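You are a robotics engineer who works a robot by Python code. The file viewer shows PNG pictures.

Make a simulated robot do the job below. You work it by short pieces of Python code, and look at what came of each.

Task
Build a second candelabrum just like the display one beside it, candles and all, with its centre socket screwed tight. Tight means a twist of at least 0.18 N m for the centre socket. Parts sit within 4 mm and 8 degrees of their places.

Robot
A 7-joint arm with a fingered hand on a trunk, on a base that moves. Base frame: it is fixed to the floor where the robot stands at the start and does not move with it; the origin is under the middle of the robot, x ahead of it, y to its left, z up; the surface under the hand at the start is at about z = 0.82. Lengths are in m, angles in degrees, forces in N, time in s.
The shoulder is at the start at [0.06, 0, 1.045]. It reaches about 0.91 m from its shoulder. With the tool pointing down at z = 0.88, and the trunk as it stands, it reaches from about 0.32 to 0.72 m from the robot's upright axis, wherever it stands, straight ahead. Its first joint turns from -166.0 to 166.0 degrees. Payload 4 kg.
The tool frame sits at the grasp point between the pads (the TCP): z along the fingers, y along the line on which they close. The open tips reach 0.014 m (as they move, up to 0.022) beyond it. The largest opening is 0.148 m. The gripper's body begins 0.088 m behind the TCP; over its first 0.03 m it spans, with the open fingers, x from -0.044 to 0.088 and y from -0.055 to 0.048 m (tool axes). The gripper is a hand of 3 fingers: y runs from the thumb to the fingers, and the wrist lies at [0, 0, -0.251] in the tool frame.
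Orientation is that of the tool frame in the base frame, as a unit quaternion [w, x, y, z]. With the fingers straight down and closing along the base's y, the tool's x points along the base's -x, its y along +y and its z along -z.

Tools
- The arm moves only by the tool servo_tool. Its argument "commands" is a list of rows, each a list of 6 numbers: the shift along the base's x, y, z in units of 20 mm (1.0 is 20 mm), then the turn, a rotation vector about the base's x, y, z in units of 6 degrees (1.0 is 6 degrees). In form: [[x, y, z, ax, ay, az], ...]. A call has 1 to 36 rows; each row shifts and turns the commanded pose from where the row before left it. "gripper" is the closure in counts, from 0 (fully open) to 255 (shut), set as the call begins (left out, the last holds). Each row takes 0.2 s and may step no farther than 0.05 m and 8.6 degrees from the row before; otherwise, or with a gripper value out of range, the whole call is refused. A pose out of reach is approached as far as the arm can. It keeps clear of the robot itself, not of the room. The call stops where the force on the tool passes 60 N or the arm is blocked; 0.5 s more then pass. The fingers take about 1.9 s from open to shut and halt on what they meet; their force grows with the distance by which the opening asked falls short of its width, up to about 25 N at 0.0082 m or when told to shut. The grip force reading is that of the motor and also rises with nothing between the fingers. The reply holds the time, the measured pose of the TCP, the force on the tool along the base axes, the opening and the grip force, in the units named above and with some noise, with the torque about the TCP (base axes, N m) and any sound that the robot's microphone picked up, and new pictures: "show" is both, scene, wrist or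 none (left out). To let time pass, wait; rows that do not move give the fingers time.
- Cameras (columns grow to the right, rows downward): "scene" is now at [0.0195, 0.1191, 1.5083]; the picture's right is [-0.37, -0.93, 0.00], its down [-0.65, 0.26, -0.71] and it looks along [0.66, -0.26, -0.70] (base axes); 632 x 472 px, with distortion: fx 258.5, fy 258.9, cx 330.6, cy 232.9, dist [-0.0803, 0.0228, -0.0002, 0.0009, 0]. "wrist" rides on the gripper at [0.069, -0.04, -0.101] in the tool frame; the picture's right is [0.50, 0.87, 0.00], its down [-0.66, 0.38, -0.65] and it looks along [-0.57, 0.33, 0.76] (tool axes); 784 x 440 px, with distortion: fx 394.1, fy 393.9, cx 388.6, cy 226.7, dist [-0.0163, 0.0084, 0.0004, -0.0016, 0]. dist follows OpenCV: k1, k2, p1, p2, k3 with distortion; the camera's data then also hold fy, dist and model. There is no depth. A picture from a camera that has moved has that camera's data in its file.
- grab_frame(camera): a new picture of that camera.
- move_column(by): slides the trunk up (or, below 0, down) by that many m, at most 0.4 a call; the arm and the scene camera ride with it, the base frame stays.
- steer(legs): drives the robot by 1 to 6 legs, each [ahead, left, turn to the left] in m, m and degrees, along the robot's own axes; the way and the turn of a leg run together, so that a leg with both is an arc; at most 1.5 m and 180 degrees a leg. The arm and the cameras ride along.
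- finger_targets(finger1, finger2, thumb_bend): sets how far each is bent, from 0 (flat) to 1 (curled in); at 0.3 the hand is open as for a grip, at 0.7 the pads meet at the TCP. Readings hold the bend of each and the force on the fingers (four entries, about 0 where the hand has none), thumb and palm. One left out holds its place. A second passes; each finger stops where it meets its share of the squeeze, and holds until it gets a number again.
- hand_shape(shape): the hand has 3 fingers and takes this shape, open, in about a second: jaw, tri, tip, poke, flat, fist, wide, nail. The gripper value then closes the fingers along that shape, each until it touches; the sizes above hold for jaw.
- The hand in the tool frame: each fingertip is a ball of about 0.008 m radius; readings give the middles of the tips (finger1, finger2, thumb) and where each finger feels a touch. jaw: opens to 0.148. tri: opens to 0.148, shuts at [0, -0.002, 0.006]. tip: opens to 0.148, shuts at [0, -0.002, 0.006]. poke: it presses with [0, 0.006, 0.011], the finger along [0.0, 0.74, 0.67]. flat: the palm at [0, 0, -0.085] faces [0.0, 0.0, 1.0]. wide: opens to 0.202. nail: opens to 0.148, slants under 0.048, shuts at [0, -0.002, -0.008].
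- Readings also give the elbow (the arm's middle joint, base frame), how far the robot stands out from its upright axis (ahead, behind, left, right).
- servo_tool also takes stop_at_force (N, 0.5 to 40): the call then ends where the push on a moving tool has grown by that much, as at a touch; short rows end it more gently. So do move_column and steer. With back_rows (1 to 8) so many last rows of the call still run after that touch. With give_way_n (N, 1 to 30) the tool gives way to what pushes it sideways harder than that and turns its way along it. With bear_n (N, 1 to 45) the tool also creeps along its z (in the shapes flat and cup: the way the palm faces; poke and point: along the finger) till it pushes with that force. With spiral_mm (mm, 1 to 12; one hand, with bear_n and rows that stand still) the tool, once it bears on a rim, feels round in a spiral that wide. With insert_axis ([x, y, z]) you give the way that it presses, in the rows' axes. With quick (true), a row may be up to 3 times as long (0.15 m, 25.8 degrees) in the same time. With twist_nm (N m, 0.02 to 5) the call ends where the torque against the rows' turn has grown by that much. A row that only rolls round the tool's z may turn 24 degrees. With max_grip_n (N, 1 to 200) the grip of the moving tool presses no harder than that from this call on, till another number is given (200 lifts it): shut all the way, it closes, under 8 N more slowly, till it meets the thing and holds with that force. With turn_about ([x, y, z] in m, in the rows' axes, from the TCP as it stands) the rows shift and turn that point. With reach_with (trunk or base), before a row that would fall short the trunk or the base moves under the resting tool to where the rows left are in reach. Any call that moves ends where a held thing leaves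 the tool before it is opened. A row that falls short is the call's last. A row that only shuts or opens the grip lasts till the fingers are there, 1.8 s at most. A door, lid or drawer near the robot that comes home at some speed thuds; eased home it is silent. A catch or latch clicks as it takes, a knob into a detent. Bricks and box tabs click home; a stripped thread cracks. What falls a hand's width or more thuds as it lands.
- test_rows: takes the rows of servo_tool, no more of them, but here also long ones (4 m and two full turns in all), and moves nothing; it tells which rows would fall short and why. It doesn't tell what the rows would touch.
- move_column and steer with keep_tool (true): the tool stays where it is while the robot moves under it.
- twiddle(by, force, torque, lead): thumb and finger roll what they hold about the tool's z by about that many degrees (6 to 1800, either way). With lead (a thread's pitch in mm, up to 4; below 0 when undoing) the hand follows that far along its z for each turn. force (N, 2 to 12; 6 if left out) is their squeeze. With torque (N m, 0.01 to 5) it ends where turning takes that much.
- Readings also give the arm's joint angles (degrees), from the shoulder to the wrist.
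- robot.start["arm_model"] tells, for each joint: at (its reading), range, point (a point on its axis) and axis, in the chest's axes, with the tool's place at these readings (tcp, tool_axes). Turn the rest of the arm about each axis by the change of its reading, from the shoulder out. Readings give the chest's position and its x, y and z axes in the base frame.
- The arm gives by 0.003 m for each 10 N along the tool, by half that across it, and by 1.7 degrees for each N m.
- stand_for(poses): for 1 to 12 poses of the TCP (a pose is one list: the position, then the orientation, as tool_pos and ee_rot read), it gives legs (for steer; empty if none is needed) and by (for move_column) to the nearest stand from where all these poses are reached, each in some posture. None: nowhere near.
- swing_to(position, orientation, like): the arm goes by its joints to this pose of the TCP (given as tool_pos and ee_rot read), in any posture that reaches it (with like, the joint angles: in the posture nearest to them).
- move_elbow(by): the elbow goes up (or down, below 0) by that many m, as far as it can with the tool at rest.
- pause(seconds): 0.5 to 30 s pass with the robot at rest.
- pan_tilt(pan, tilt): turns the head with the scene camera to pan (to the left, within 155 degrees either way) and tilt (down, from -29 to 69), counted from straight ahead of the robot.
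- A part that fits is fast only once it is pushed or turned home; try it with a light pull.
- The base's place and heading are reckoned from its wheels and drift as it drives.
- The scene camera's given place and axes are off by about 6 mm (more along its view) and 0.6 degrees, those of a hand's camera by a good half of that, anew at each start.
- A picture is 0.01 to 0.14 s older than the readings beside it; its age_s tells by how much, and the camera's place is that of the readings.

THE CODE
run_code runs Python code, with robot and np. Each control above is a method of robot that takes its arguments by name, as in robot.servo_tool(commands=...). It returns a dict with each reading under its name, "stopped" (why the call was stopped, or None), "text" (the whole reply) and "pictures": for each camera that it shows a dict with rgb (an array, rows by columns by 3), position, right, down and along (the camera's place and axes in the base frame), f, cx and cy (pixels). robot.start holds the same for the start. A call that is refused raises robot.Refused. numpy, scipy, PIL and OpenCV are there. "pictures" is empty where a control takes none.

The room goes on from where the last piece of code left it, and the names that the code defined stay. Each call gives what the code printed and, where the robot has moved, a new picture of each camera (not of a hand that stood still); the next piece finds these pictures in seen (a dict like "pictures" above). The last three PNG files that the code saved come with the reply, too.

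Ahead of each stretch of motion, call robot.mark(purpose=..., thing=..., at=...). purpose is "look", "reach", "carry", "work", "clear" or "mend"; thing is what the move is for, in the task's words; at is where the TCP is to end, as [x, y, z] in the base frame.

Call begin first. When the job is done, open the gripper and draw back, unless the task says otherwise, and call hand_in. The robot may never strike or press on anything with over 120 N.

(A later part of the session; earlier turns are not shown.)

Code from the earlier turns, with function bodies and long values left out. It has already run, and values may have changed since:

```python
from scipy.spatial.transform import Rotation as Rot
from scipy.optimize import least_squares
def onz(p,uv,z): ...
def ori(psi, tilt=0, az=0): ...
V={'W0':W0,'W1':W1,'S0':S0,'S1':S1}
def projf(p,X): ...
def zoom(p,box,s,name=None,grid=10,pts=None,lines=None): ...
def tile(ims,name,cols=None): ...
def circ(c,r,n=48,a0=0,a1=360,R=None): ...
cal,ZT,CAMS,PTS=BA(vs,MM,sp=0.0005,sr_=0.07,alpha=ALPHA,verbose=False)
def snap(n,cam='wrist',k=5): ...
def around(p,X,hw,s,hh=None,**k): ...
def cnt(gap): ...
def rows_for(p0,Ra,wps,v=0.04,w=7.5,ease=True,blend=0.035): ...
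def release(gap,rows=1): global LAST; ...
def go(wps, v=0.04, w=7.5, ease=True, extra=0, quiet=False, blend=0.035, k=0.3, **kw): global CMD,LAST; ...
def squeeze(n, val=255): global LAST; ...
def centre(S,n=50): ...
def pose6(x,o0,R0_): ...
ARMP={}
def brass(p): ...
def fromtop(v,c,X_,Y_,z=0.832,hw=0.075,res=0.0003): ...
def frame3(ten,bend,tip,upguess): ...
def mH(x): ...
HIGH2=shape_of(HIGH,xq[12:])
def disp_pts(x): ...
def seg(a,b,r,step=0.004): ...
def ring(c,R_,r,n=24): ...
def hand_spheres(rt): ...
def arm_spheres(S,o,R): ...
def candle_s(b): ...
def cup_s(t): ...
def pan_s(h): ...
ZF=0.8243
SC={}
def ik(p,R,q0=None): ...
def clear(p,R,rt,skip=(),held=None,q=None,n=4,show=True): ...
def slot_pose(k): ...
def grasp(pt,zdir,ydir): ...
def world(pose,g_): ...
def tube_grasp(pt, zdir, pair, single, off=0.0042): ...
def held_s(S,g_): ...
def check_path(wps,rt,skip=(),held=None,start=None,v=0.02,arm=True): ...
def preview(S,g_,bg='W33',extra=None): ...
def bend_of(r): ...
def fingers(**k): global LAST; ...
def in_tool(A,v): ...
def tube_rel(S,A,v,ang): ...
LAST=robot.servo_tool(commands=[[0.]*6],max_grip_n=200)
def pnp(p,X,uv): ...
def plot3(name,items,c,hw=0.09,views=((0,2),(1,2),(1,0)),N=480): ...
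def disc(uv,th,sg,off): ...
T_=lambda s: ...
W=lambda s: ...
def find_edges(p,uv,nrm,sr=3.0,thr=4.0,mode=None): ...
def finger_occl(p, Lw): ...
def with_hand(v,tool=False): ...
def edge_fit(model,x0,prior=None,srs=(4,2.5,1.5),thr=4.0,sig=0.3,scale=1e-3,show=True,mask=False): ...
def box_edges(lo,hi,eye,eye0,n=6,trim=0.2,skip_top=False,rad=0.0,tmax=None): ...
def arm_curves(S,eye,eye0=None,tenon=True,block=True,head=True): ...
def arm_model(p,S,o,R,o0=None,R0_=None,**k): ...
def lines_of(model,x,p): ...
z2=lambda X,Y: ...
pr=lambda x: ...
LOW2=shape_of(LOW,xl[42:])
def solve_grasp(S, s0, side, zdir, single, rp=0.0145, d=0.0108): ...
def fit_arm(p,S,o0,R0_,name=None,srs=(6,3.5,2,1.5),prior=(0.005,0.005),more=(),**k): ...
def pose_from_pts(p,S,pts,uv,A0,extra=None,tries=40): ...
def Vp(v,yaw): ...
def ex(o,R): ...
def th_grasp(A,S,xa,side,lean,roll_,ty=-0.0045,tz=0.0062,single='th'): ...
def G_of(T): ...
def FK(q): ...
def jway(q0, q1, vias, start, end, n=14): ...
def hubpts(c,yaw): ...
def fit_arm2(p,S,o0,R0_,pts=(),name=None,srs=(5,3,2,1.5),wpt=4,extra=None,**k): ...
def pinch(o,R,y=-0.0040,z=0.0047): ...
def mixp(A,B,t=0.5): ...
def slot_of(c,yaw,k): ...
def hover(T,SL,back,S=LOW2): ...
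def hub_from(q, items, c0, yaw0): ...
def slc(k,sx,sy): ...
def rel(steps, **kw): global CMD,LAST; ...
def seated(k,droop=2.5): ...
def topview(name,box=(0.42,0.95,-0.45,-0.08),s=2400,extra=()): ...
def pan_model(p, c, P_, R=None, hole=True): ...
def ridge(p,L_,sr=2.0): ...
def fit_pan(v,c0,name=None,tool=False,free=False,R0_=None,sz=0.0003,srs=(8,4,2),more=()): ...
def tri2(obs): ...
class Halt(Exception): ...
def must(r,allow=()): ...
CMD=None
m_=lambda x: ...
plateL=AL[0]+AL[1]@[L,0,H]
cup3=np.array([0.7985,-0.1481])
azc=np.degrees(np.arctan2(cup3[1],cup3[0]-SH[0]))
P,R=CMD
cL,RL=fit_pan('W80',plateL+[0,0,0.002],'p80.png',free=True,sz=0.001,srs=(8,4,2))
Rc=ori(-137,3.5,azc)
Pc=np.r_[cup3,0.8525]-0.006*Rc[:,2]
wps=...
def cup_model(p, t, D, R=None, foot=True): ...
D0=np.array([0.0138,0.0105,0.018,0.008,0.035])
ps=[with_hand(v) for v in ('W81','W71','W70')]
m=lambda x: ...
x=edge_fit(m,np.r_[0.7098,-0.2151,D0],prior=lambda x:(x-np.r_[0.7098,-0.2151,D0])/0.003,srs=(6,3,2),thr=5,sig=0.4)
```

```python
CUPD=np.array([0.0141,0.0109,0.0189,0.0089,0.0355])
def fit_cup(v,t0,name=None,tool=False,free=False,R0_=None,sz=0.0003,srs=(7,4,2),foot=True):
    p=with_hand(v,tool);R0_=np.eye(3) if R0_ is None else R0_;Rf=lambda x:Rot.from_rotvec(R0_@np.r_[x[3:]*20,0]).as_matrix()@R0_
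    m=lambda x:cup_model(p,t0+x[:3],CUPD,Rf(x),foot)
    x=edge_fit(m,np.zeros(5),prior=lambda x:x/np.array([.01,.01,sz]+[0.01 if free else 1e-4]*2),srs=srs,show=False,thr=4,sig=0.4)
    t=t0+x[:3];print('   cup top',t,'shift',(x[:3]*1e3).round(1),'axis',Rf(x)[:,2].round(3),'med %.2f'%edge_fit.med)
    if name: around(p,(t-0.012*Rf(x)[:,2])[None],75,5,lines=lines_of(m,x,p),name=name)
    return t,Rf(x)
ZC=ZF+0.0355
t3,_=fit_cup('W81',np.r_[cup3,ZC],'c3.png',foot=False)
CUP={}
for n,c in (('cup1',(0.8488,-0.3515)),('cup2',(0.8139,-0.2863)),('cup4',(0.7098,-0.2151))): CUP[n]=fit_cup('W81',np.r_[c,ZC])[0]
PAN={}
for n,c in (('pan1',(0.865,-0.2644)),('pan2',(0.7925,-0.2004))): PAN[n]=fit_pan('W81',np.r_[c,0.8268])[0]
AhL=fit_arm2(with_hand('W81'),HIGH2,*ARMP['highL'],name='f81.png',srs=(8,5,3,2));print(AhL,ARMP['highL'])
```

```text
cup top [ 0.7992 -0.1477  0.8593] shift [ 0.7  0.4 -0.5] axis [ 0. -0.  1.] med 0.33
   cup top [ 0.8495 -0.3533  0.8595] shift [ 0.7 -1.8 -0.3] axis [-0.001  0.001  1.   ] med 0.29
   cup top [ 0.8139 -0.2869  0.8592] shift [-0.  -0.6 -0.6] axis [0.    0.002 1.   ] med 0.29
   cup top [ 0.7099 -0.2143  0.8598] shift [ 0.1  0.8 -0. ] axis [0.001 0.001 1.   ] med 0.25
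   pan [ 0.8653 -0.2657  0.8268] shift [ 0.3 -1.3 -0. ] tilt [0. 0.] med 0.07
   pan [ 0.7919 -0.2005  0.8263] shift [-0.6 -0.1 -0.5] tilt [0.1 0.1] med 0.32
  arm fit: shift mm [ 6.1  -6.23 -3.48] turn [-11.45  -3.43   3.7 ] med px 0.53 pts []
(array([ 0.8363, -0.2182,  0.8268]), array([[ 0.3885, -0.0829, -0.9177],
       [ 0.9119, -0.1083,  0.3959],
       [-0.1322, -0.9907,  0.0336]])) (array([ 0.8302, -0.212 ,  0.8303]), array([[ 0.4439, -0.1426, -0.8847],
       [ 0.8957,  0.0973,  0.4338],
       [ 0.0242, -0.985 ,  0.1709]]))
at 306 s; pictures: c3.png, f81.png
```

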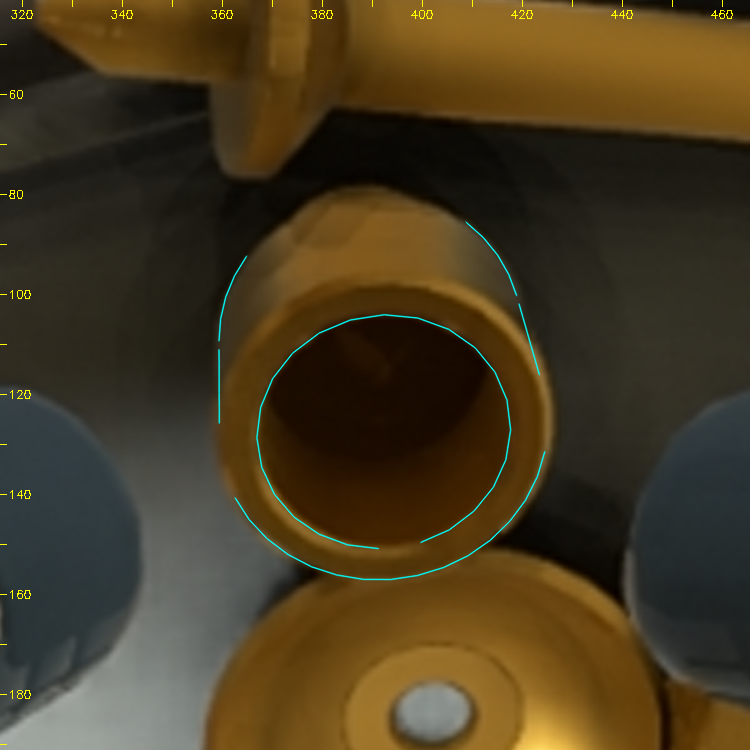

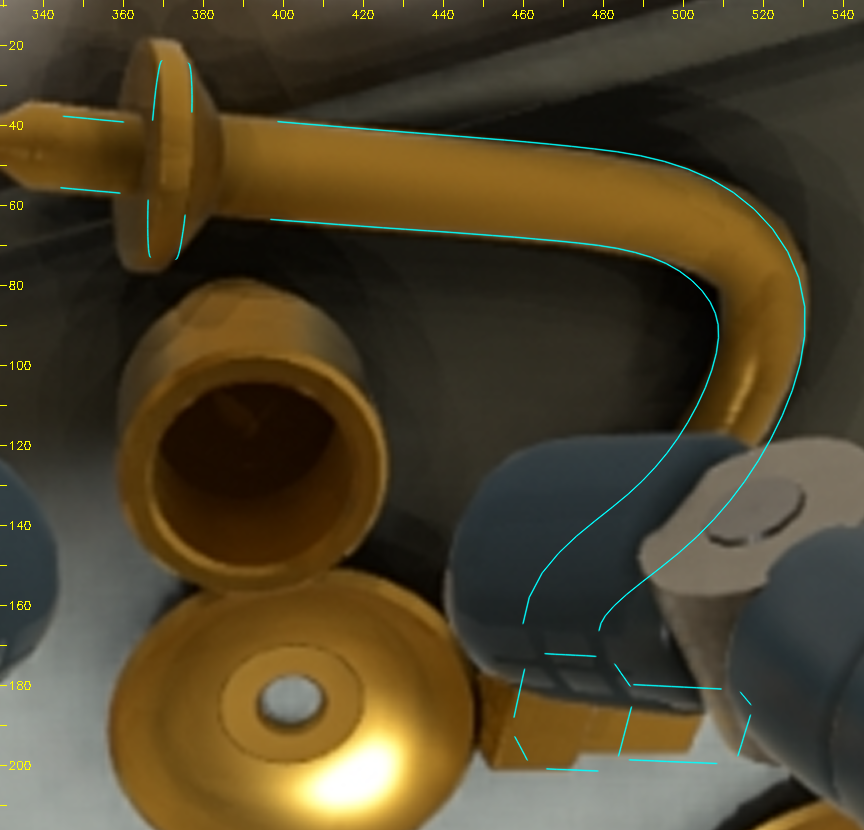

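```python
Pc=np.r_[t3[:2],0.8515]-0.006*Rc[:,2]
r=must(go([(Pc-0.025*Rc[:,2],Rc),(Pc,Rc)],v=0.02,stop_at_force=2.5,blend=0.01))
snap('W82')
r=squeeze(8);print(r.get('touch'))
snap('W83')
```

```text
t 308.6 stop None F [-0.2, 0.1, -0.7] T [0.0, 0.02, 0.01] gap 0.0375 grip 0.1 ff [0.0, 0.1, 0.1, 0.0] q [15, 77, 10, 33, -10, 66, 37] ch 1.1464
   at [ 0.7986 -0.148   0.8579] err mm [-0.3 -0.4  0.4] deg [ 0.23 -0.21  0.14]
t 311.6 stop None F [-0.8, -0.2, 0.0] T [0.02, 0.03, 0.01] gap 0.0249 grip 8.0 ff [6.8, 7.2, 7.8, 0.0] q [15, 77, 10, 33, -10, 66, 37] ch 1.1464
   >> mean force: [0.15, 0.02, -0.11]
   >> touch: [[0.0133, 0.0077, 0.0048], [-0.0131, 0.0075, 0.0062], [0.0003, -0.0135, 0.0057]]
   tips [[0.0189, 0.0095, 0.0051], [-0.018, 0.0098, 0.0041], [-0.0003, -0.0192, 0.0061]]
[[0.0133, 0.0077, 0.0048], [-0.0131, 0.0075, 0.0062], [0.0003, -0.0135, 0.0057]]
at 312 s; pictures: scene, wrist
```

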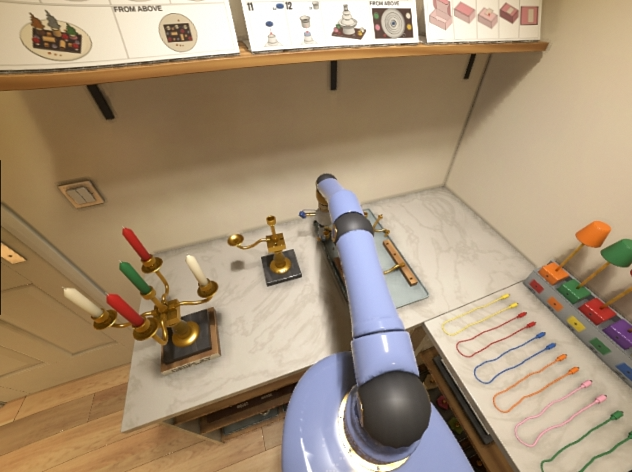

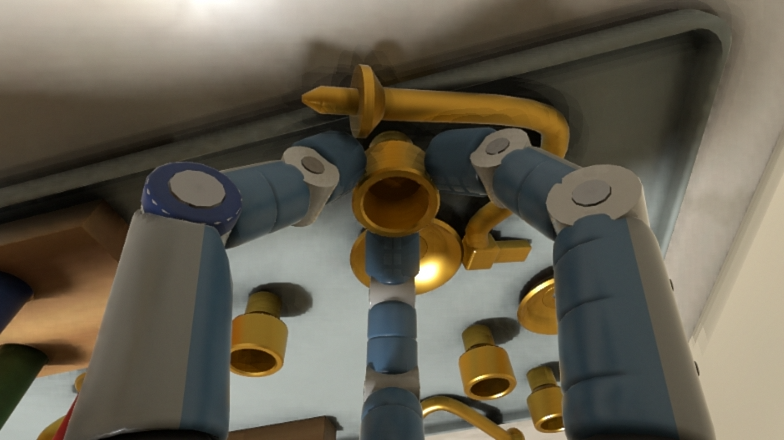

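```python
robot.mark(purpose='carry',thing='candle cup',at=[0.7365,0.1873,1.038])
r=must(go([(Pc+[0,0,0.022],Rc),(Pc+[-0.003,0,0.045],Rc)],v=0.012,blend=0.008));print(r.get('touch'))
snap('W84')
Rt=V['W84']['R'];Tc=fit_cup('W84',Rc.T@(t3-Pc),'c3.png',tool=True,free=True,R0_=Rc.T,sz=0.002)
print('expected axis',Rc.T[:,2],'foot in tool',Tc[0]-Tc[1][:,2]*0.0355)
del SC['cup3']
```

```text
t 313.0 stop None F [-0.2, 0.7, -0.5] T [0.0, -0.02, 0.02] gap 0.0249 grip 8.6 ff [7.3, 6.0, 7.3, 0.0] q [16, 71, 10, 36, -9, 68, 37] ch 1.1463
   >> touch: [[0.0128, 0.0067, 0.0051], [-0.0126, 0.0079, 0.0049], [0.0012, -0.0122, 0.0069]]
   at [ 0.7963 -0.147   0.9031] err mm [0.5 0.7 0.6] deg [ 0.21 -0.16  0.13]
[[0.0128, 0.0067, 0.0051], [-0.0126, 0.0079, 0.0049], [0.0012, -0.0122, 0.0069]]
   cup top [ 0.0004  0.0011 -0.0008] shift [0.2 0.7 1. ] axis [ 0.022  0.002 -1.   ] med 0.16
expected axis [ 0.0343  0.0505 -0.9981] foot in tool [-0.0003  0.0011  0.0347]
at 313 s; pictures: scene, wrist, c3.png
```

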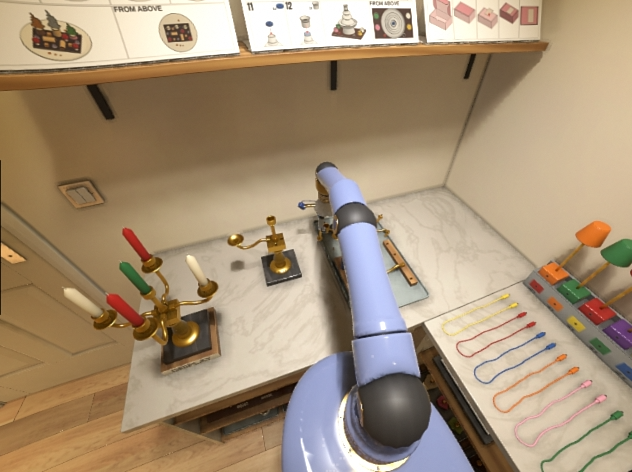

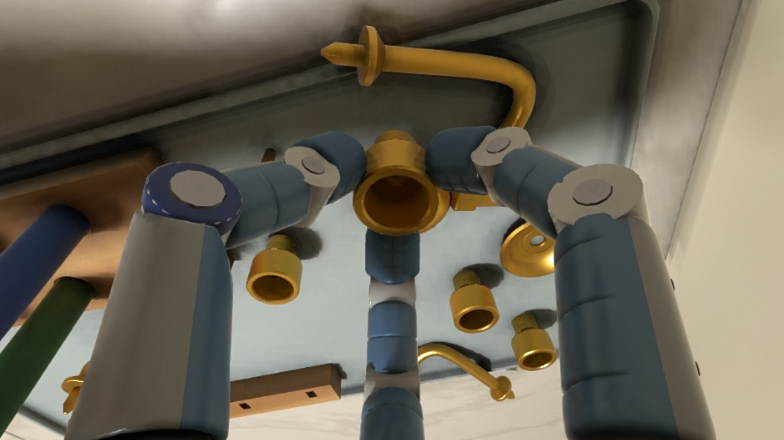

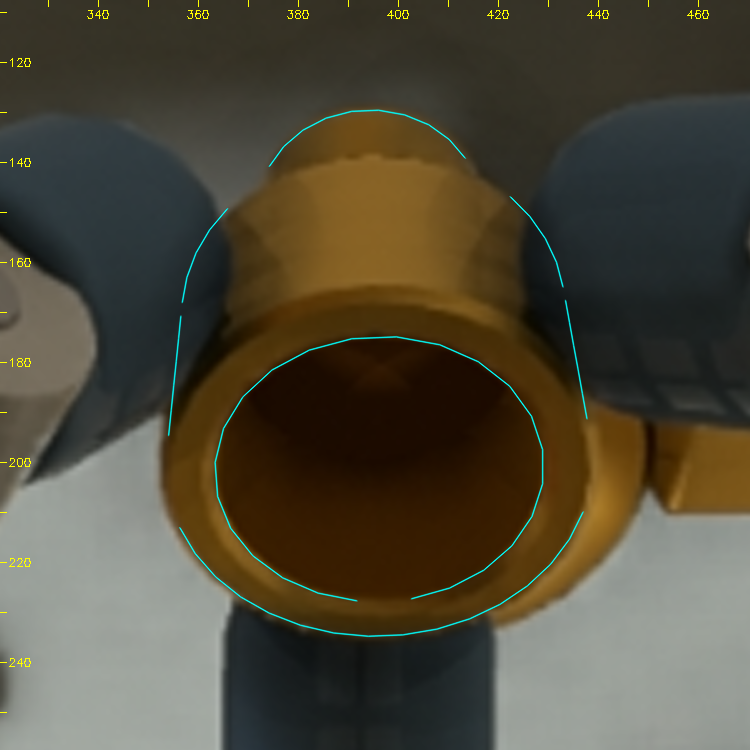

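```python
fc=np.array([-0.0002,0.0008,0.0347]);hcup=np.r_[seg([0,0,0.005],[0,0,0.012],0.0141),seg([0,0,0.02],[0,0,0.028],0.009)]
Rq=ori(-137);tipL=np.array([0.7365,0.1871,1.0196]);Ph=tipL-Rq@fc+[0,0,0.012]
wps=[(np.array([0.775,-0.135,0.99]),Rc),(np.array([0.715,-0.02,1.125]),ori(-137,2,0)),(np.array([0.718,0.15,1.125]),Rq),(Ph+[0,0,0.02],Rq),(Ph,Rq)]
check_path(wps,0.02,held=hcup)
r=must(go(wps,v=0.04,blend=0.05,extra=1));print(r.get('touch'))
snap('W85')
cL2,_=fit_pan('W85',cL,'p85.png',srs=(6,3,2))
Tc=fit_cup('W85',Tc[0],None,tool=True,free=True,R0_=Tc[1],sz=0.0005,srs=(3,2))
ft=V['W85']['tcp']+V['W85']['R']@(Tc[0]-Tc[1][:,2]*0.0355);print('foot',ft,'off mm',((ft-cL2)*1e3).round(1),((ft-tipL)*1e3).round(1))
```

```text
path rows 26 max reach 0.645 held/low4 7.3@25 held/socket 13.1@17 held/panL 22.9@25 f2tip/low4 33.3@25 thtip/low4 33.9@25 f1tip/low4 34.3@25 q6 max 86 q7 34..64
t 316.3 stop None F [-0.6, -0.2, -1.1] T [-0.01, 0.0, 0.01] gap 0.0252 grip 8.3 ff [7.5, 6.3, 6.8, 0.1] q [-13, 54, 12, 42, -10, 83, 68] ch 1.1457
   >> touch: [[0.0144, 0.0074, 0.0047], [-0.012, 0.0074, 0.005], [0.0005, -0.0132, 0.0056]]
   at [0.7379 0.1894 1.0641] err mm [ 1.8  1.6 -2.2] deg [-0.15 -0.11 -0.13]
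[[0.0144, 0.0074, 0.0047], [-0.012, 0.0074, 0.005], [0.0005, -0.0132, 0.0056]]
   pan [0.7379 0.1867 1.0053] shift [1.7 0.  0.1] tilt [ 0. -0.] med 0.17
   cup top [ 0.0009  0.0012 -0.0012] shift [ 0.4  0.1 -0.4] axis [ 0.02   0.015 -1.   ] med 0.13
foot [0.7385 0.189  1.0298] off mm [ 0.7  2.3 24.6] [ 2.   1.9 10.2]
at 316 s; pictures: scene, wrist, p85.png
```

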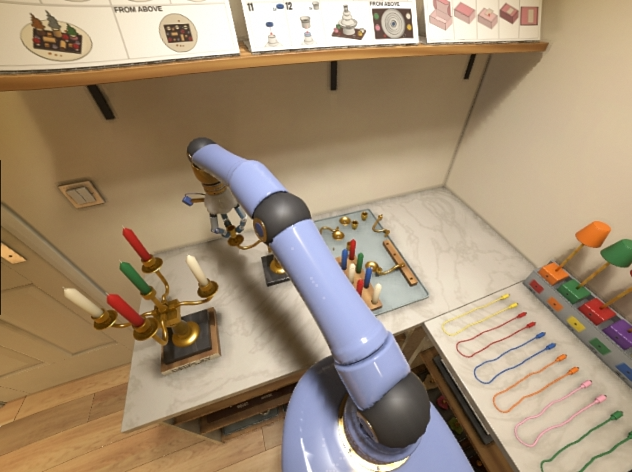

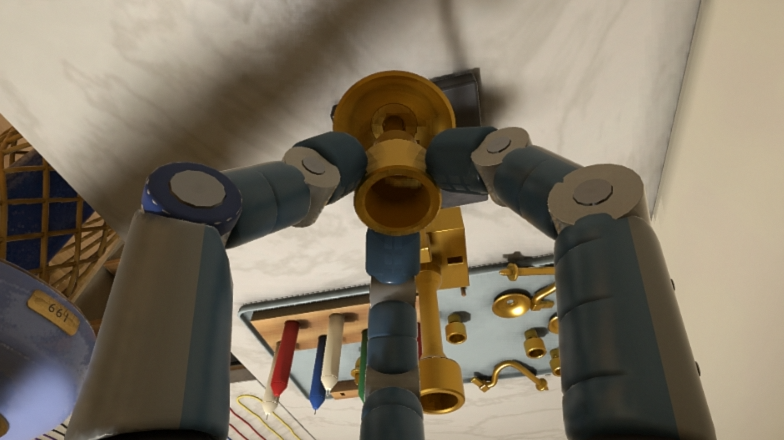

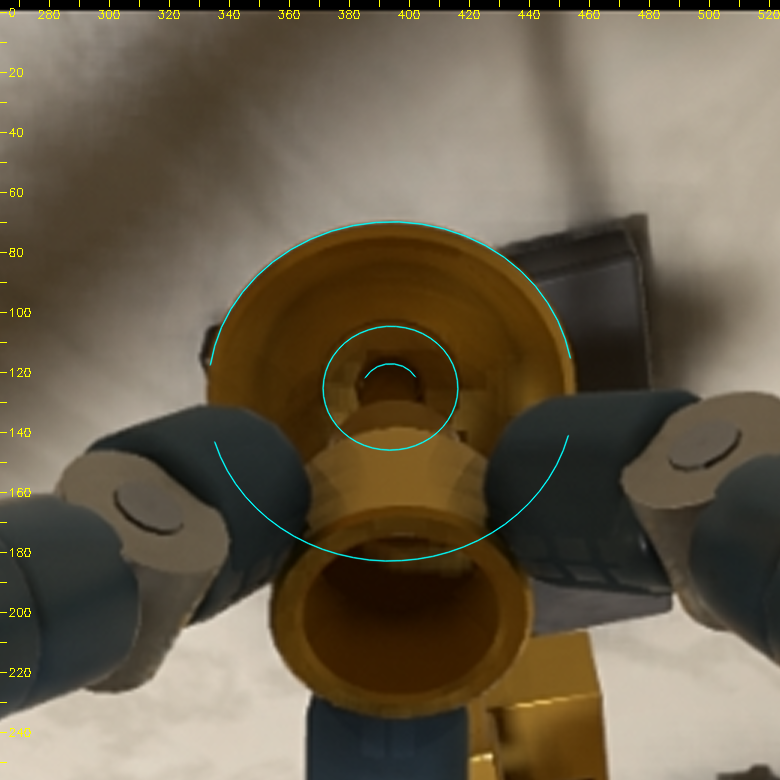

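```python
r=rel([([-0.0002,-0.0009,-0.006],2),([0,0,-0.024],8)],stop_at_force=3);print(r.get('touch'))
snap('W86')
Tc2=fit_cup('W86',Tc[0],None,tool=True,free=True,R0_=Tc[1],sz=0.002,srs=(5,3,2),foot=False)
print('top world',V['W86']['tcp']+V['W86']['R']@Tc2[0],'expected z',1.0053+0.0355)
```

```text
t 319.0 stop stopped in row 10: the force on the tool changed by as much as was asked; the commanded pose now lies on the row's line, as far along as the tool got F [0.0, 0.6, -0.2] T [0.0, 0.0, 0.02] gap 0.0251 grip 8.1 ff [8.2, 6.9, 7.3, 0.1] q [-12, 54, 12, 47, -10, 79, 69] ch 1.1456
   >> touch: [[0.0125, 0.0087, 0.0053], [-0.0125, 0.0072, 0.0053], [0.0013, -0.0131, 0.006]]
   >> stopped in row 10: the force on the tool changed by as much as was asked; the commanded pose now lies on the row's line, as far along as the tool got
   at [0.7357 0.1871 1.0393] moved mm [ -2.2  -2.3 -24.8] asked [ -0.2  -0.9 -30. ]
[[0.0125, 0.0087, 0.0053], [-0.0125, 0.0072, 0.0053], [0.0013, -0.0131, 0.006]]
   cup top [ 0.0003  0.0014 -0.0009] shift [-0.5  0.2  0.3] axis [ 0.023 -0.007 -1.   ] med 0.19
top world [0.7369 0.1863 1.0403] expected z 1.0408000000000002
at 319 s; pictures: scene, wrist
```

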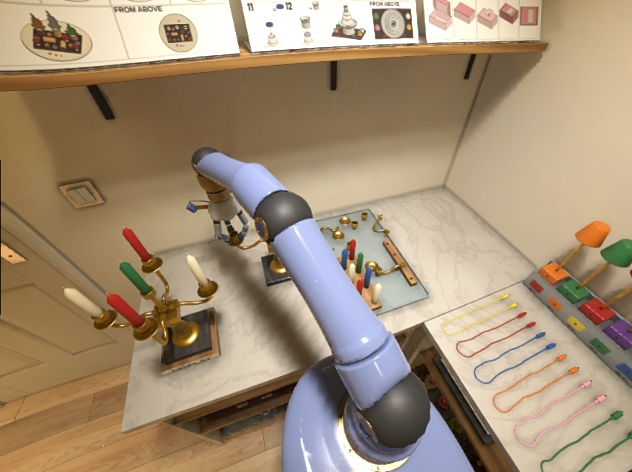

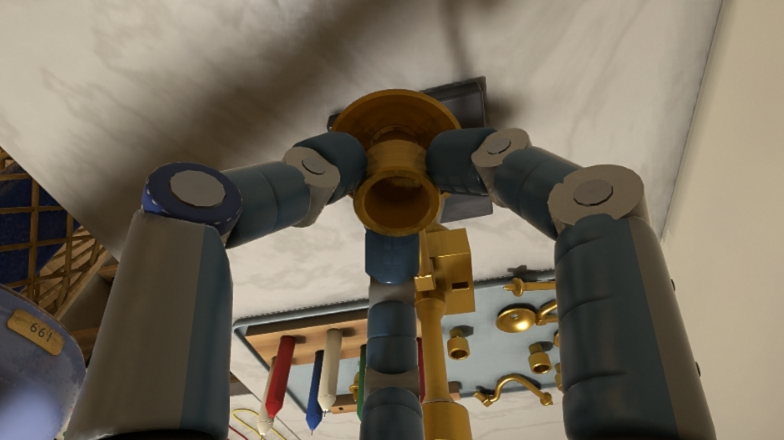

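```python
import copy
H0=copy.deepcopy(HIGH2)
for k in ('r','bx0','bx1','by','bz','tx','ty','tz','pr','pinr','z0'): H0[k]=LOW2[k]
H0['tx']=0.0048
ims=[]
for v,n in (('W81','highL'),('W82','highL'),('W84','highL'),('W80','highL'),('W70','highR'),('W71','highR'),('W81','highR'),('W86','highR')):
    p=CAMS[v];A=ARMP[n];ls=lines_of(lambda x:arm_model(p,H0,*A),0,p);al=np.clip(np.concatenate(ls),[0,0],[784,440]);b=(*(al.min(0)-20),*(al.max(0)+20));ims.append(zoom(p,b,min(5,470/max(b[2]-b[0],b[3]-b[1])),lines=ls,grid=20))
tile(ims,'hi.png',4)
```

```text
at 319 s; pictures: hi.png
```

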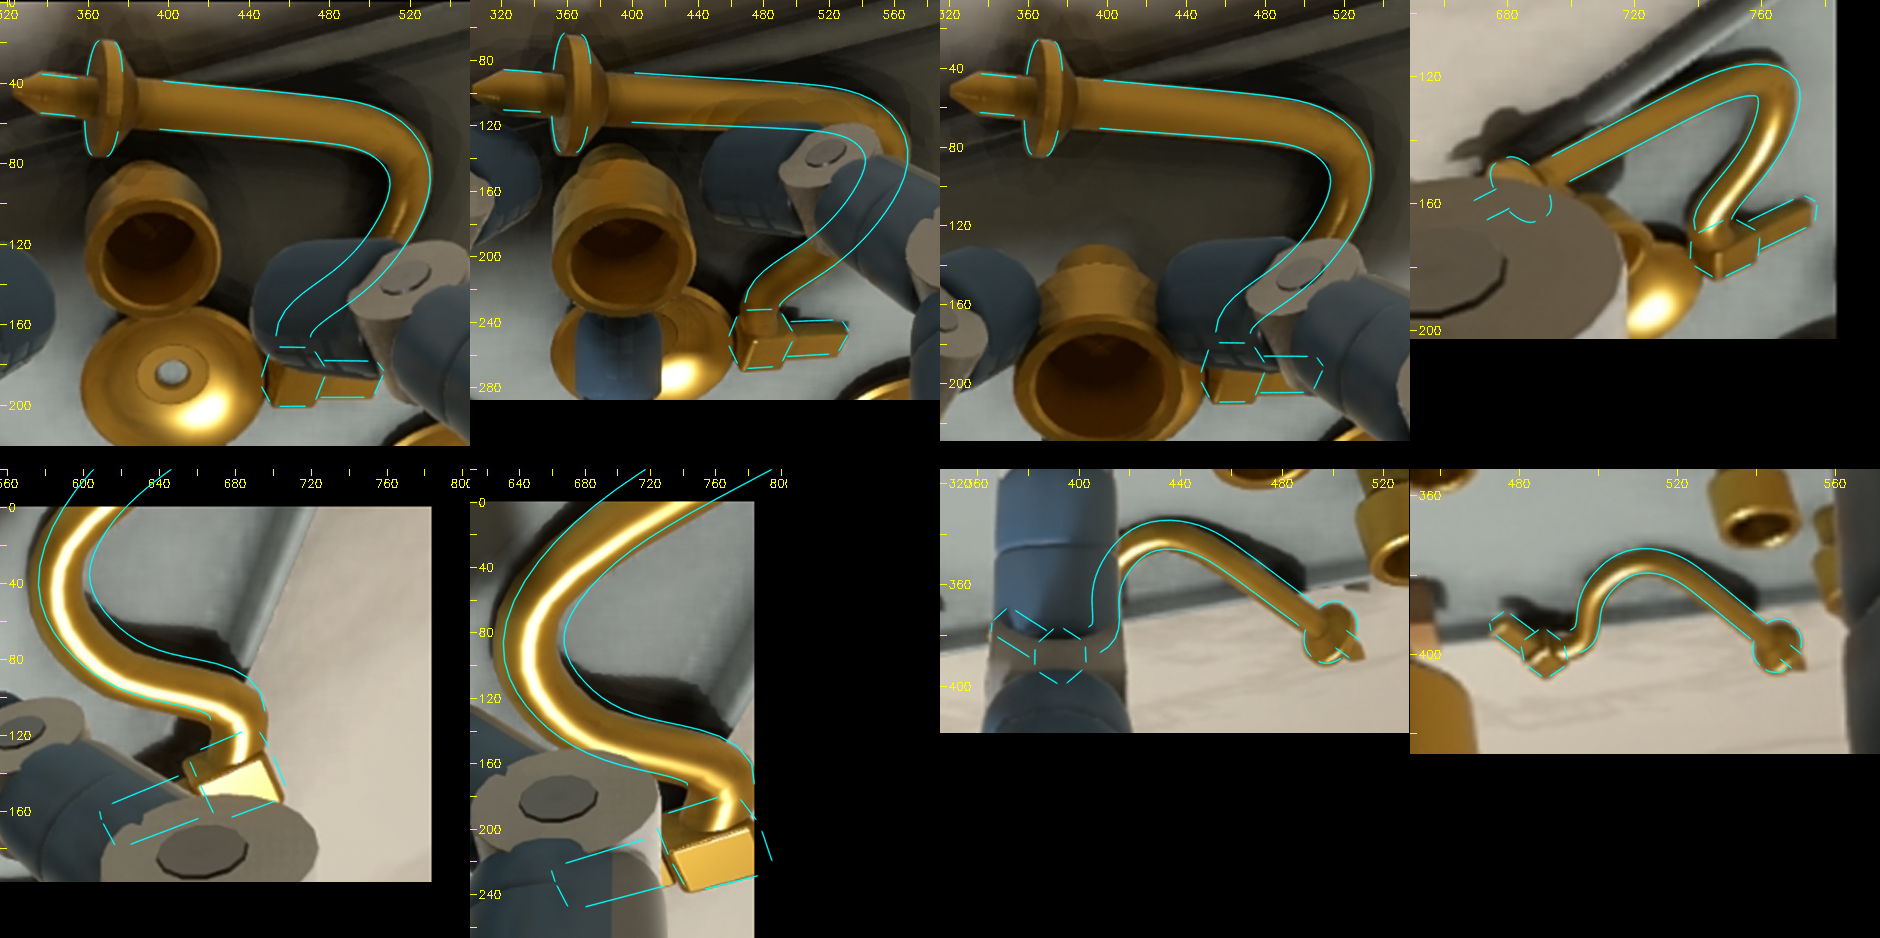

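```python
def shifted(p,d): q_=dict(p);q_['position']=p['position']+d;q_['hand']=p['hand']+np.r_[d,0];return q_
views=[('W81',0),('W82',0),('W84',0),('W80',0),('W70',1),('W71',1),('W72',1),('W81',1),('W84',1),('W86',1),('W85',1)]
vn=sorted({v for v,_ in views});PH={v:with_hand(v) for v in vn}
cp0=H0['cp'].copy();tg=np.gradient(cp0,axis=0);tg/=np.linalg.norm(tg,axis=1)[:,None];nr=np.c_[-tg[:,1],tg[:,0]]
def Sof(x):
    S=dict(H0);S['L']=H0['L']+x[12];S['H']=H0['H']+x[13];S['z0']=H0['z0']+x[14];S['cp']=cp0+nr*x[15:22,None];return S
A0s=[ARMP['highL'],ARMP['highR']]
def mb(x):
    S=Sof(x);out=[]
    for v,k in views:
        i=22+3*vn.index(v);out+=arm_model(shifted(PH[v],x[i:i+3]),S,*pose6(x[6*k:6*k+6],*A0s[k]),*A0s[k])
    return out
def pr(x):
    S=Sof(x);return np.r_[x[:12]/0.004,x[12:22]/0.002,x[22:]/0.0002,(S['cp'][-1,0]-S['L'])/0.0002]
import time;t0=time.time()
xb=edge_fit(mb,np.zeros(22+3*len(vn)),prior=pr,srs=(5,3,2),thr=6,sig=0.5,show=False);print(time.time()-t0,edge_fit.med)
HIGH3=Sof(xb);AhL=pose6(xb[:6],*A0s[0]);AhR=pose6(xb[6:12],*A0s[1]);print(HIGH3['L'],HIGH3['H'],HIGH3['z0'],HIGH3['cp'],AhL,AhR,(xb[22:]*1e3).round(1).reshape(-1,3))
ims=[]
for v,k in [views[i] for i in (0,1,2,3,4,5,7,9)]:
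    i=22+3*vn.index(v);p=shifted(PH[v],xb[i:i+3]);ls=lines_of(lambda x:arm_model(p,HIGH3,*(AhL,AhR)[k]),0,p);al=np.clip(np.concatenate(ls),[0,0],[784,440]);b=(*(al.min(0)-20),*(al.max(0)+20));ims.append(zoom(p,b,min(5,470/max(b[2]-b[0],b[3]-b[1])),lines=ls,grid=20))
tile(ims,'hi.png',4)
```

```text
31.794246435165405 0.2359519324167879
0.06987788054480641 0.07310702521666133 0.011362523003602779 [[ 0.017   0.0115]
 [ 0.0298  0.0012]
 [ 0.045  -0.0072]
 [ 0.0602 -0.0068]
 [ 0.0687  0.0046]
 [ 0.0704  0.0221]
 [ 0.0701  0.045 ]] (array([ 0.8299, -0.212 ,  0.8309]), array([[ 0.4453, -0.1757, -0.878 ],
       [ 0.8953,  0.0745,  0.4392],
       [-0.0118, -0.9816,  0.1905]])) (array([ 0.7222, -0.3937,  0.8412]), array([[ 0.8453,  0.0276,  0.5336],
       [ 0.5108,  0.2515, -0.8221],
       [-0.1569,  0.9675,  0.1985]])) [[ 0.3 -0.2 -0.1]
 [-0.6  0.1  0.5]
 [ 0.1 -0.  -0.2]
 [ 1.   0.2  0.1]
 [-0.1 -0.1 -0. ]
 [-0.   0.3 -0.4]
 [-0.1 -0.1 -0.1]
 [-0.3 -0.2  0.3]
 [-0.1  0.  -0.1]]
at 319 s; pictures: hi.png
```

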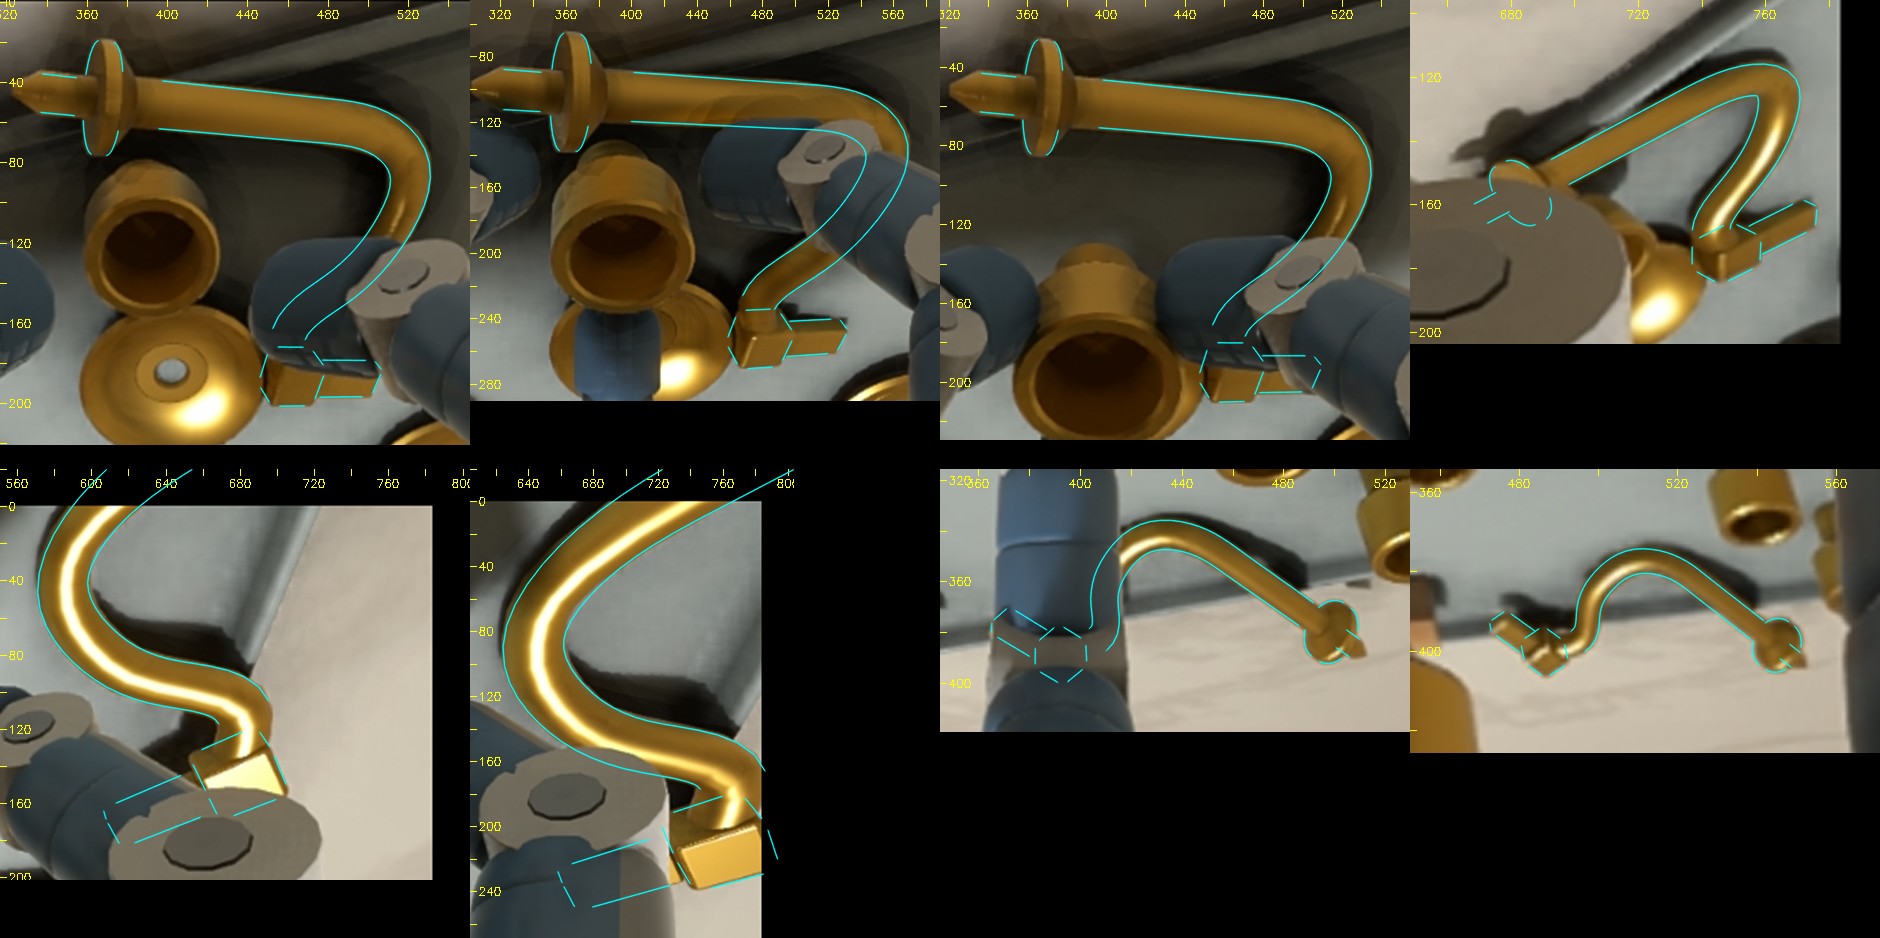

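```python
ARMP['highL']=AhL;ARMP['highR']=AhR;SC['highL']=arm_spheres(HIGH3,*AhL);SC['highR']=arm_spheres(HIGH3,*AhR)
cupL=np.array([0.7367,0.1868,1.0405]);SC['cupL']=cup_s(cupL)
Al2=fit_arm(with_hand('W62'),LOW2,*ARMP['low2'],name='f62.png',more=(with_hand('W65'),with_hand('W63'),with_hand('W70')),tenon=False);print(Al2,ARMP['low2'])
PAN['pan4']=fit_pan('W62',np.array([0.587,-0.258,0.8268]),more=('W63','W65'))[0];SC['pan4']=pan_s(PAN['pan4'])
SC['low2']=arm_spheres(LOW2,*Al2)
around(CAMS['W86'],np.array([[0.7985,-0.1481,0.83]]),60,6,name='peg.png',pts=projf(CAMS['W86'],np.array([[0.7992,-0.1477,ZF]])))
def up_grasp(A,xa,lean,ty=-0.0045,tz=0.0058):
    c,t=centre(LOW2,400);i=np.argmin(abs(c[:330,0]-xa));a=np.radians(lean)
    z=np.array([-np.sin(a),0,-np.cos(a)]);y=np.array([0,1.,0]);R=np.c_[np.cross(y,z),y,z];print('  tube slope',np.degrees(np.arctan2(t[i,2],t[i,0])).round(1),end='')
    return world(A,(c[i]-R@[0,ty,tz],R))
for xa,le in ((0.05,25),(0.05,20),(0.052,22),(0.048,24)):
    P,R=up_grasp(Al2,xa,le);q_,e=ik(P,R,[40,50,0,100,0,40,140]);clear(P,R,0.0215,q=q_,n=7);clear(P,R,np.array([0.009,0.009,0.015]),n=9)
```

```text
arm fit: shift mm [-0.71  1.31  0.98] turn [ 0.31  0.59 -1.37] med px 0.34 sd [0.08 0.02 0.06] [0.09 0.11 0.1 ]
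(array([ 0.5466, -0.3538,  0.8456]), array([[ 0.0721, -0.9973,  0.0157],
       [ 0.9964,  0.0727,  0.0431],
       [-0.0441,  0.0126,  0.9989]])) (array([ 0.5473, -0.3551,  0.8446]), array([[ 0.0487, -0.9988,  0.0044],
       [ 0.9976,  0.0489,  0.0487],
       [-0.0489,  0.002 ,  0.9988]]))
   pan [ 0.5842 -0.2612  0.8268] shift [-2.8 -3.2  0. ] tilt [-0.  0.] med 0.35
  tube slope -26.1   reach 0.456 q [  0  53 -31 106  -7  19 172] f2tip/floor 0.1 f2/floor 1.7 f1tip/low2 1.8 f2tip/low2 1.9 f2/low2 2.7 f1/low2 3.1 thtip/low2 3.4
   reach 0.456  f1tip/low2 -4.5 f2tip/low2 -4.5 thtip/low2 -3.1 f2/low2 -2.5 f1/low2 -2.4 th/low2 0.7 f2tip/floor 5.1 f2/floor 6.4 thtip/floor 8.4
  tube slope -26.1   reach 0.462 q [  9  50 -23 104 -12  21 172] f2tip/floor 1.6 f2tip/low2 1.7 f1tip/low2 2.1 f1/low2 2.8 f2/low2 2.9 thtip/low2 3.4 f2/floor 3.7
   reach 0.462  f2tip/low2 -4.5 f1tip/low2 -4.4 thtip/low2 -3.1 f1/low2 -2.8 f2/low2 -2.1 th/low2 0.7 f2tip/floor 5.7 f2/floor 7.6 thtip/floor 8.4
  tube slope -24.3   reach 0.459 q [  5  51 -26 105 -10  20 172] f2tip/floor 0.1 f2/floor 1.9 f1tip/low2 2.0 f2tip/low2 2.0 f2/low2 2.8 f1/low2 2.8 thtip/low2 3.5
   reach 0.459  f2tip/low2 -4.6 f1tip/low2 -4.6 thtip/low2 -3.0 f1/low2 -2.6 f2/low2 -2.5 th/low2 0.8 f2tip/floor 4.5 f2/floor 6.2 thtip/floor 7.5
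  tube slope -27.9   reach 0.458 q [  2  52 -29 106  -8  19 172] f2tip/floor 1.6 f2tip/low2 1.8 f1tip/low2 1.9 f2/low2 2.8 f1/low2 3.0 f2/floor 3.2 thtip/low2 3.4
   reach 0.458  f2tip/low2 -4.6 f1tip/low2 -4.4 thtip/low2 -3.1 f1/low2 -2.6 f2/low2 -2.2 th/low2 0.7 f2tip/floor 6.3 f2/floor 7.8 thtip/floor 9.6
at 319 s; pictures: f62.png, peg.png
```

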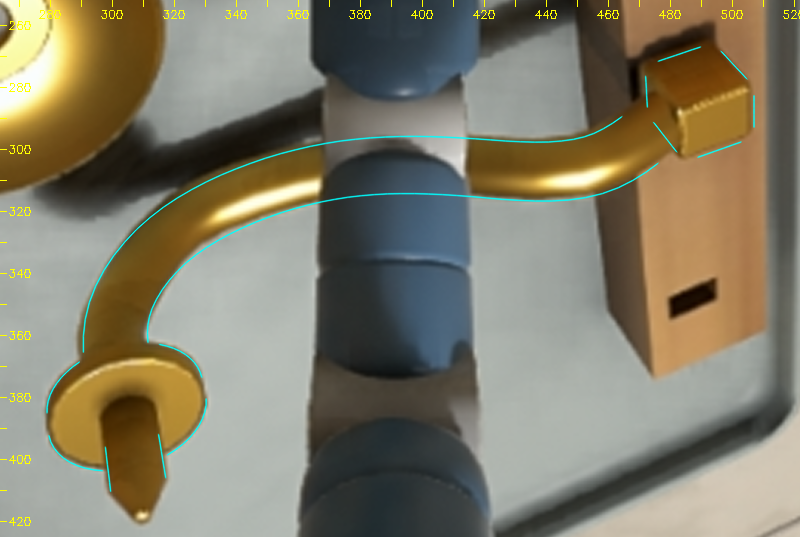

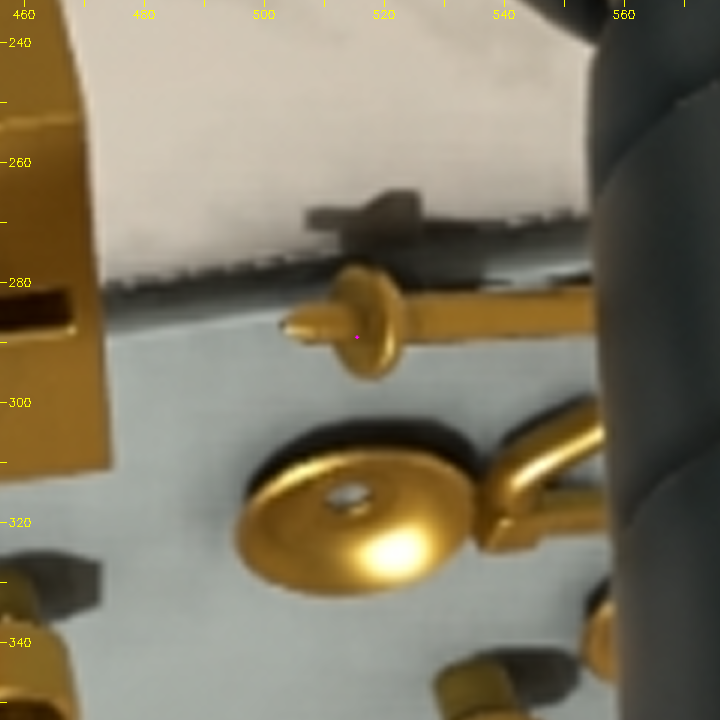

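```python
def up_grasp(A,xa,lean,side=0,ty=-0.0045,tz=0.0058):
    c,t=centre(LOW2,400);i=np.argmin(abs(c[:330,0]-xa));a=np.radians(lean)
    z=np.array([-np.sin(a),0,-np.cos(a)]);y=np.array([0,1.,0]);R=np.c_[np.cross(y,z),y,z];R=R@Rot.from_rotvec([np.radians(side),0,0]).as_matrix()
    return world(A,(c[i]-R@[0,ty,tz],R))
def ik3(P,R,q3,q0):
    s=least_squares(lambda q:np.r_[(FK(q)[0]-P)*1e3,Rot.from_matrix(FK(q)[1]@R.T).as_rotvec()*300,q[2]-q3],q0);return s.x
for side in (-8,0,8):
    P,R=up_grasp(Al2,0.0495,22,side);print(side,R[:,2].round(2))
    for q3 in (0,-20,-35,-50): print('   ',ik3(P,R,q3,[20,50,q3,104,-30,25,180]).round(0))
    clear(P,R,0.021,n=6)
```

```text
-8 [-0.18 -0.4  -0.9 ]
    [ 24.  51.  -0.  97. -43.  40. 196.]
    [ 10.  53. -20.  97. -18.  34. 179.]
    [ -1.  58. -35.  97.   6.  33. 161.]
    [-10.  65. -50.  97.  32.  37. 141.]
   reach 0.493  f2/low2 0.4 f2tip/low2 1.3 f1tip/low2 1.3 f1/low2 2.2 thtip/low2 2.9 f2tip/floor 3.4
0 [-0.04 -0.41 -0.91]
    [ 26.  47.   0. 105. -53.  29. 206.]
    [ 10.  50. -20. 105. -23.  21. 183.]
    [ -1.  54. -35. 105.  11.  20. 154.]
    [-11.  62. -50. 105.  46.  26. 126.]
   reach 0.460  f2tip/floor 1.5 f2tip/low2 1.5 f1tip/low2 1.7 f1/low2 2.6 f2/low2 2.6 thtip/low2 2.9
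8 [ 0.1  -0.42 -0.9 ]
    [ 28.  45.   0. 112. -75.  20. 226.]
    [ 11.  47. -20. 112. -41.   9. 199.]
    [ -1.  52. -35. 112.  39.   9. 125.]
    [-12.  60. -50. 112. 255. -20. -84.]
   reach 0.428  f2tip/floor -0.4 f2/floor 1.1 f2tip/low2 1.8 f1tip/low2 2.1 thtip/low2 2.9 f1/low2 3.1
at 319 s; pictures: none, as the robot has not moved
```

```python
pg,Rg=up_grasp(Al2,0.0495,22,-6);pre=pg-0.045*Rg[:,2]
P0,R0c=CMD;up=(P0+[0,0,0.04],R0c)
q0=np.array(LAST['joint angles'],float);qu,_=ik(*up,q0);qu=ik3(*up,12,q0);q1=ik3(pre,Rg,-36,[-1,55,-35,97,6,33,160]);print(qu.round(0),q1.round(0))
wj,cs=jway(qu,q1,[(0.2,[0.68,0.135,1.12]),(0.5,[0.60,-0.08,1.10]),(0.8,[0.555,-0.27,0.99])],up,(pre,Rg),n=12)
for (P,R),t in zip(wj,np.linspace(0,1,13)[1:]): print(P,R[:,2].round(2),cs(t).round(0))
check_path([up]+wj,0.027,skip=('cupL',),arm=False)
rows=rows_for(*CMD,[up]+wj+[(pg,Rg)],0.04,7.5);print(len(rows));print(robot.test_rows(commands=rows)['text'])
```

```text
[-13.  53.  12.  41. -10.  86.  68.] [ -4.  51. -36. 100.   3.  34. 162.]
[0.7129 0.1761 1.1001] [ 0.02 -0.04 -1.  ] [-15.  45.   8.  52.  -9.  82.  76.]
[0.6892 0.1504 1.1157] [ 0.04 -0.08 -1.  ] [-15.  38.   4.  63.  -8.  79.  84.]
[0.6664 0.1063 1.1242] [ 0.04 -0.1  -0.99] [-14.  31.   0.  73.  -7.  75.  92.]
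[0.6436 0.0482 1.1243] [ 0.03 -0.12 -0.99] [-12.  25.  -4.  83.  -5.  72. 100.]
[ 0.6207 -0.0155  1.116 ] [ 0.02 -0.12 -0.99] [ -8.  21.  -8.  90.  -4.  68. 107.]
[ 0.6  -0.08  1.1 ] [ 0.01 -0.13 -0.99] [ -4.  19. -13.  96.  -3.  63. 115.]
[ 0.5839 -0.1438  1.0771] [ 0.   -0.14 -0.99] [  0.  20. -17.  99.  -2.  59. 123.]
[ 0.5705 -0.203   1.0482] [-0.02 -0.18 -0.98] [  4.  24. -21. 100.  -1.  54. 131.]
[ 0.5594 -0.2506  1.0135] [-0.04 -0.22 -0.97] [  5.  30. -26. 100.  -0.  49. 139.]
[ 0.5533 -0.2781  0.9734] [-0.08 -0.27 -0.96] [  4.  36. -29. 100.   1.  44. 146.]
[ 0.5526 -0.2852  0.9302] [-0.12 -0.33 -0.94] [  1.  44. -33. 100.   2.  39. 154.]
[ 0.5531 -0.2834  0.8887] [-0.15 -0.4  -0.9 ] [ -4.  51. -36. 100.   3.  34. 162.]
   path rows 39 max reach 0.640 f2tip/low2 -0.1@38 f2/low2 0.2@38 f2/blue1 9.3@38 palm/green 10.6@38 palm/blue1 22.7@38 thtip/low2 25.9@38 
23
every row is in reach
fingertips at the last pose, as now bent (base frame): [[0.536, -0.319, 0.852], [0.538, -0.287, 0.837], [0.565, -0.306, 0.84]]
at 319 s; pictures: scene, wrist
```

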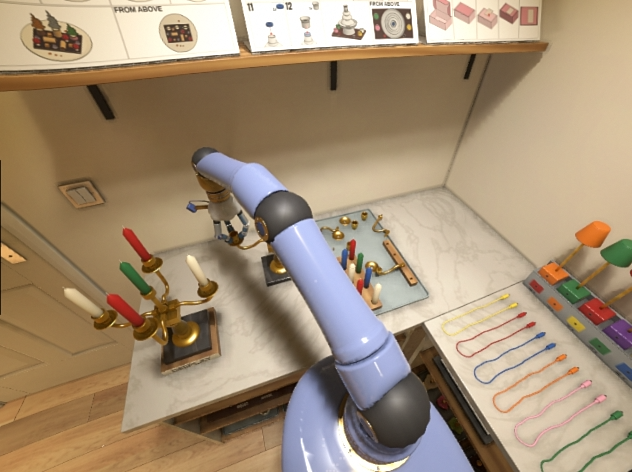

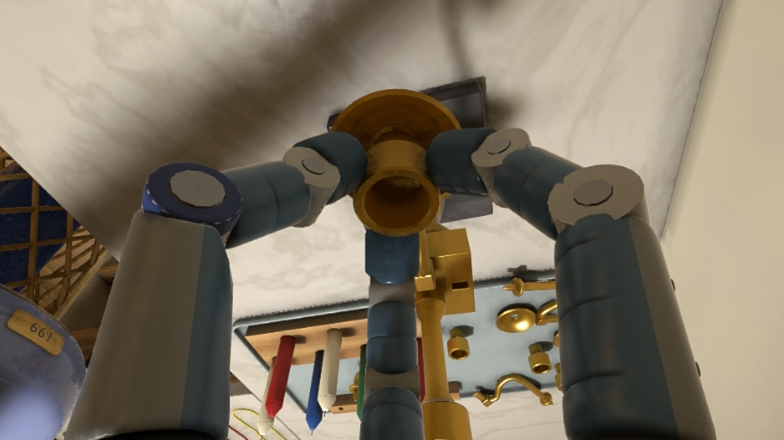

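```python
pre=pg+[0.002,0.002,0.04];q1=ik3(pre,Rg,-36,q1)
wj,cs=jway(qu,q1,[(0.2,[0.68,0.135,1.12]),(0.5,[0.60,-0.08,1.10]),(0.8,[0.552,-0.285,0.99])],up,(pre,Rg),n=12)
check_path([up]+wj,0.0215,skip=('cupL',),arm=False,v=0.01);check_path([(pg,Rg)],0.0215,start=(pre,Rg),arm=False,v=0.003)
robot.mark(purpose='clear',thing='candle cup',at=[float(x) for x in up[0]])
release(0.038)
r=must(go([up],v=0.03))
snap('W87');tL,RL=fit_cup('W87',cupL,None,free=True,sz=0.001)
robot.mark(purpose='reach',thing='low arm',at=[float(x) for x in pg])
r=must(go(wj,v=0.04,w=8,gripper=cnt(0.027),max_grip_n=16))
snap('W88')
A88=fit_arm2(with_hand('W88'),LOW2,*Al2,name='f88.png',tenon=False);print(A88)
```

```text
path rows 71 max reach 0.640 f2/low2 8.1@70 f2tip/low2 16.3@70 thtip/low4 20.0@0 f2tip/low4 20.0@0 f1tip/low4 20.7@0 thtip/panL 21.5@0 
   path rows 14 max reach 0.485 f2/low2 0.3@9 f1tip/low2 1.5@12 f2tip/low2 1.6@13 f1/low2 2.5@13 f2tip/floor 2.7@13 thtip/low2 3.4@12 
released: gap 0.0382 F [0.2, -0.5, 0.6]
t 321.2 stop None F [-1.1, -1.1, -0.6] T [-0.04, 0.02, 0.0] gap 0.0383 grip 0.2 ff [0.1, 0.0, 0.1, 0.0] q [-13, 53, 12, 41, -10, 85, 68] ch 1.1456
   at [0.7363 0.1885 1.0791] err mm [ 0.5  1.4 -0.2] deg [ 0.13  0.01 -0.07]
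   cup top [0.7374 0.1879 1.0398] shift [ 0.7  1.1 -0.7] axis [0.007 0.047 0.999] med 0.33
t 325.6 stop None F [0.2, 0.2, 0.0] T [0.0, 0.0, 0.02] gap 0.0266 grip 0.0 ff [0.0, 0.1, 0.1, 0.0] q [-1, 52, -36, 99, 5, 33, 158] ch 1.1462
   at [ 0.5484 -0.3015  0.8871] err mm [-0.2 -1.9 -0.9] deg [ 0.44 -0.09 -0.17]
  arm fit: shift mm [-0.48 -0.58 -0.47] turn [-0.52 -0.75  0.9 ] med px 0.19 pts []
(array([ 0.5461, -0.3544,  0.8451]), array([[ 0.0571, -0.9984,  0.0019],
       [ 0.997 ,  0.0571,  0.0522],
       [-0.0522, -0.0011,  0.9986]]))
at 326 s; pictures: scene, wrist, f88.png
```

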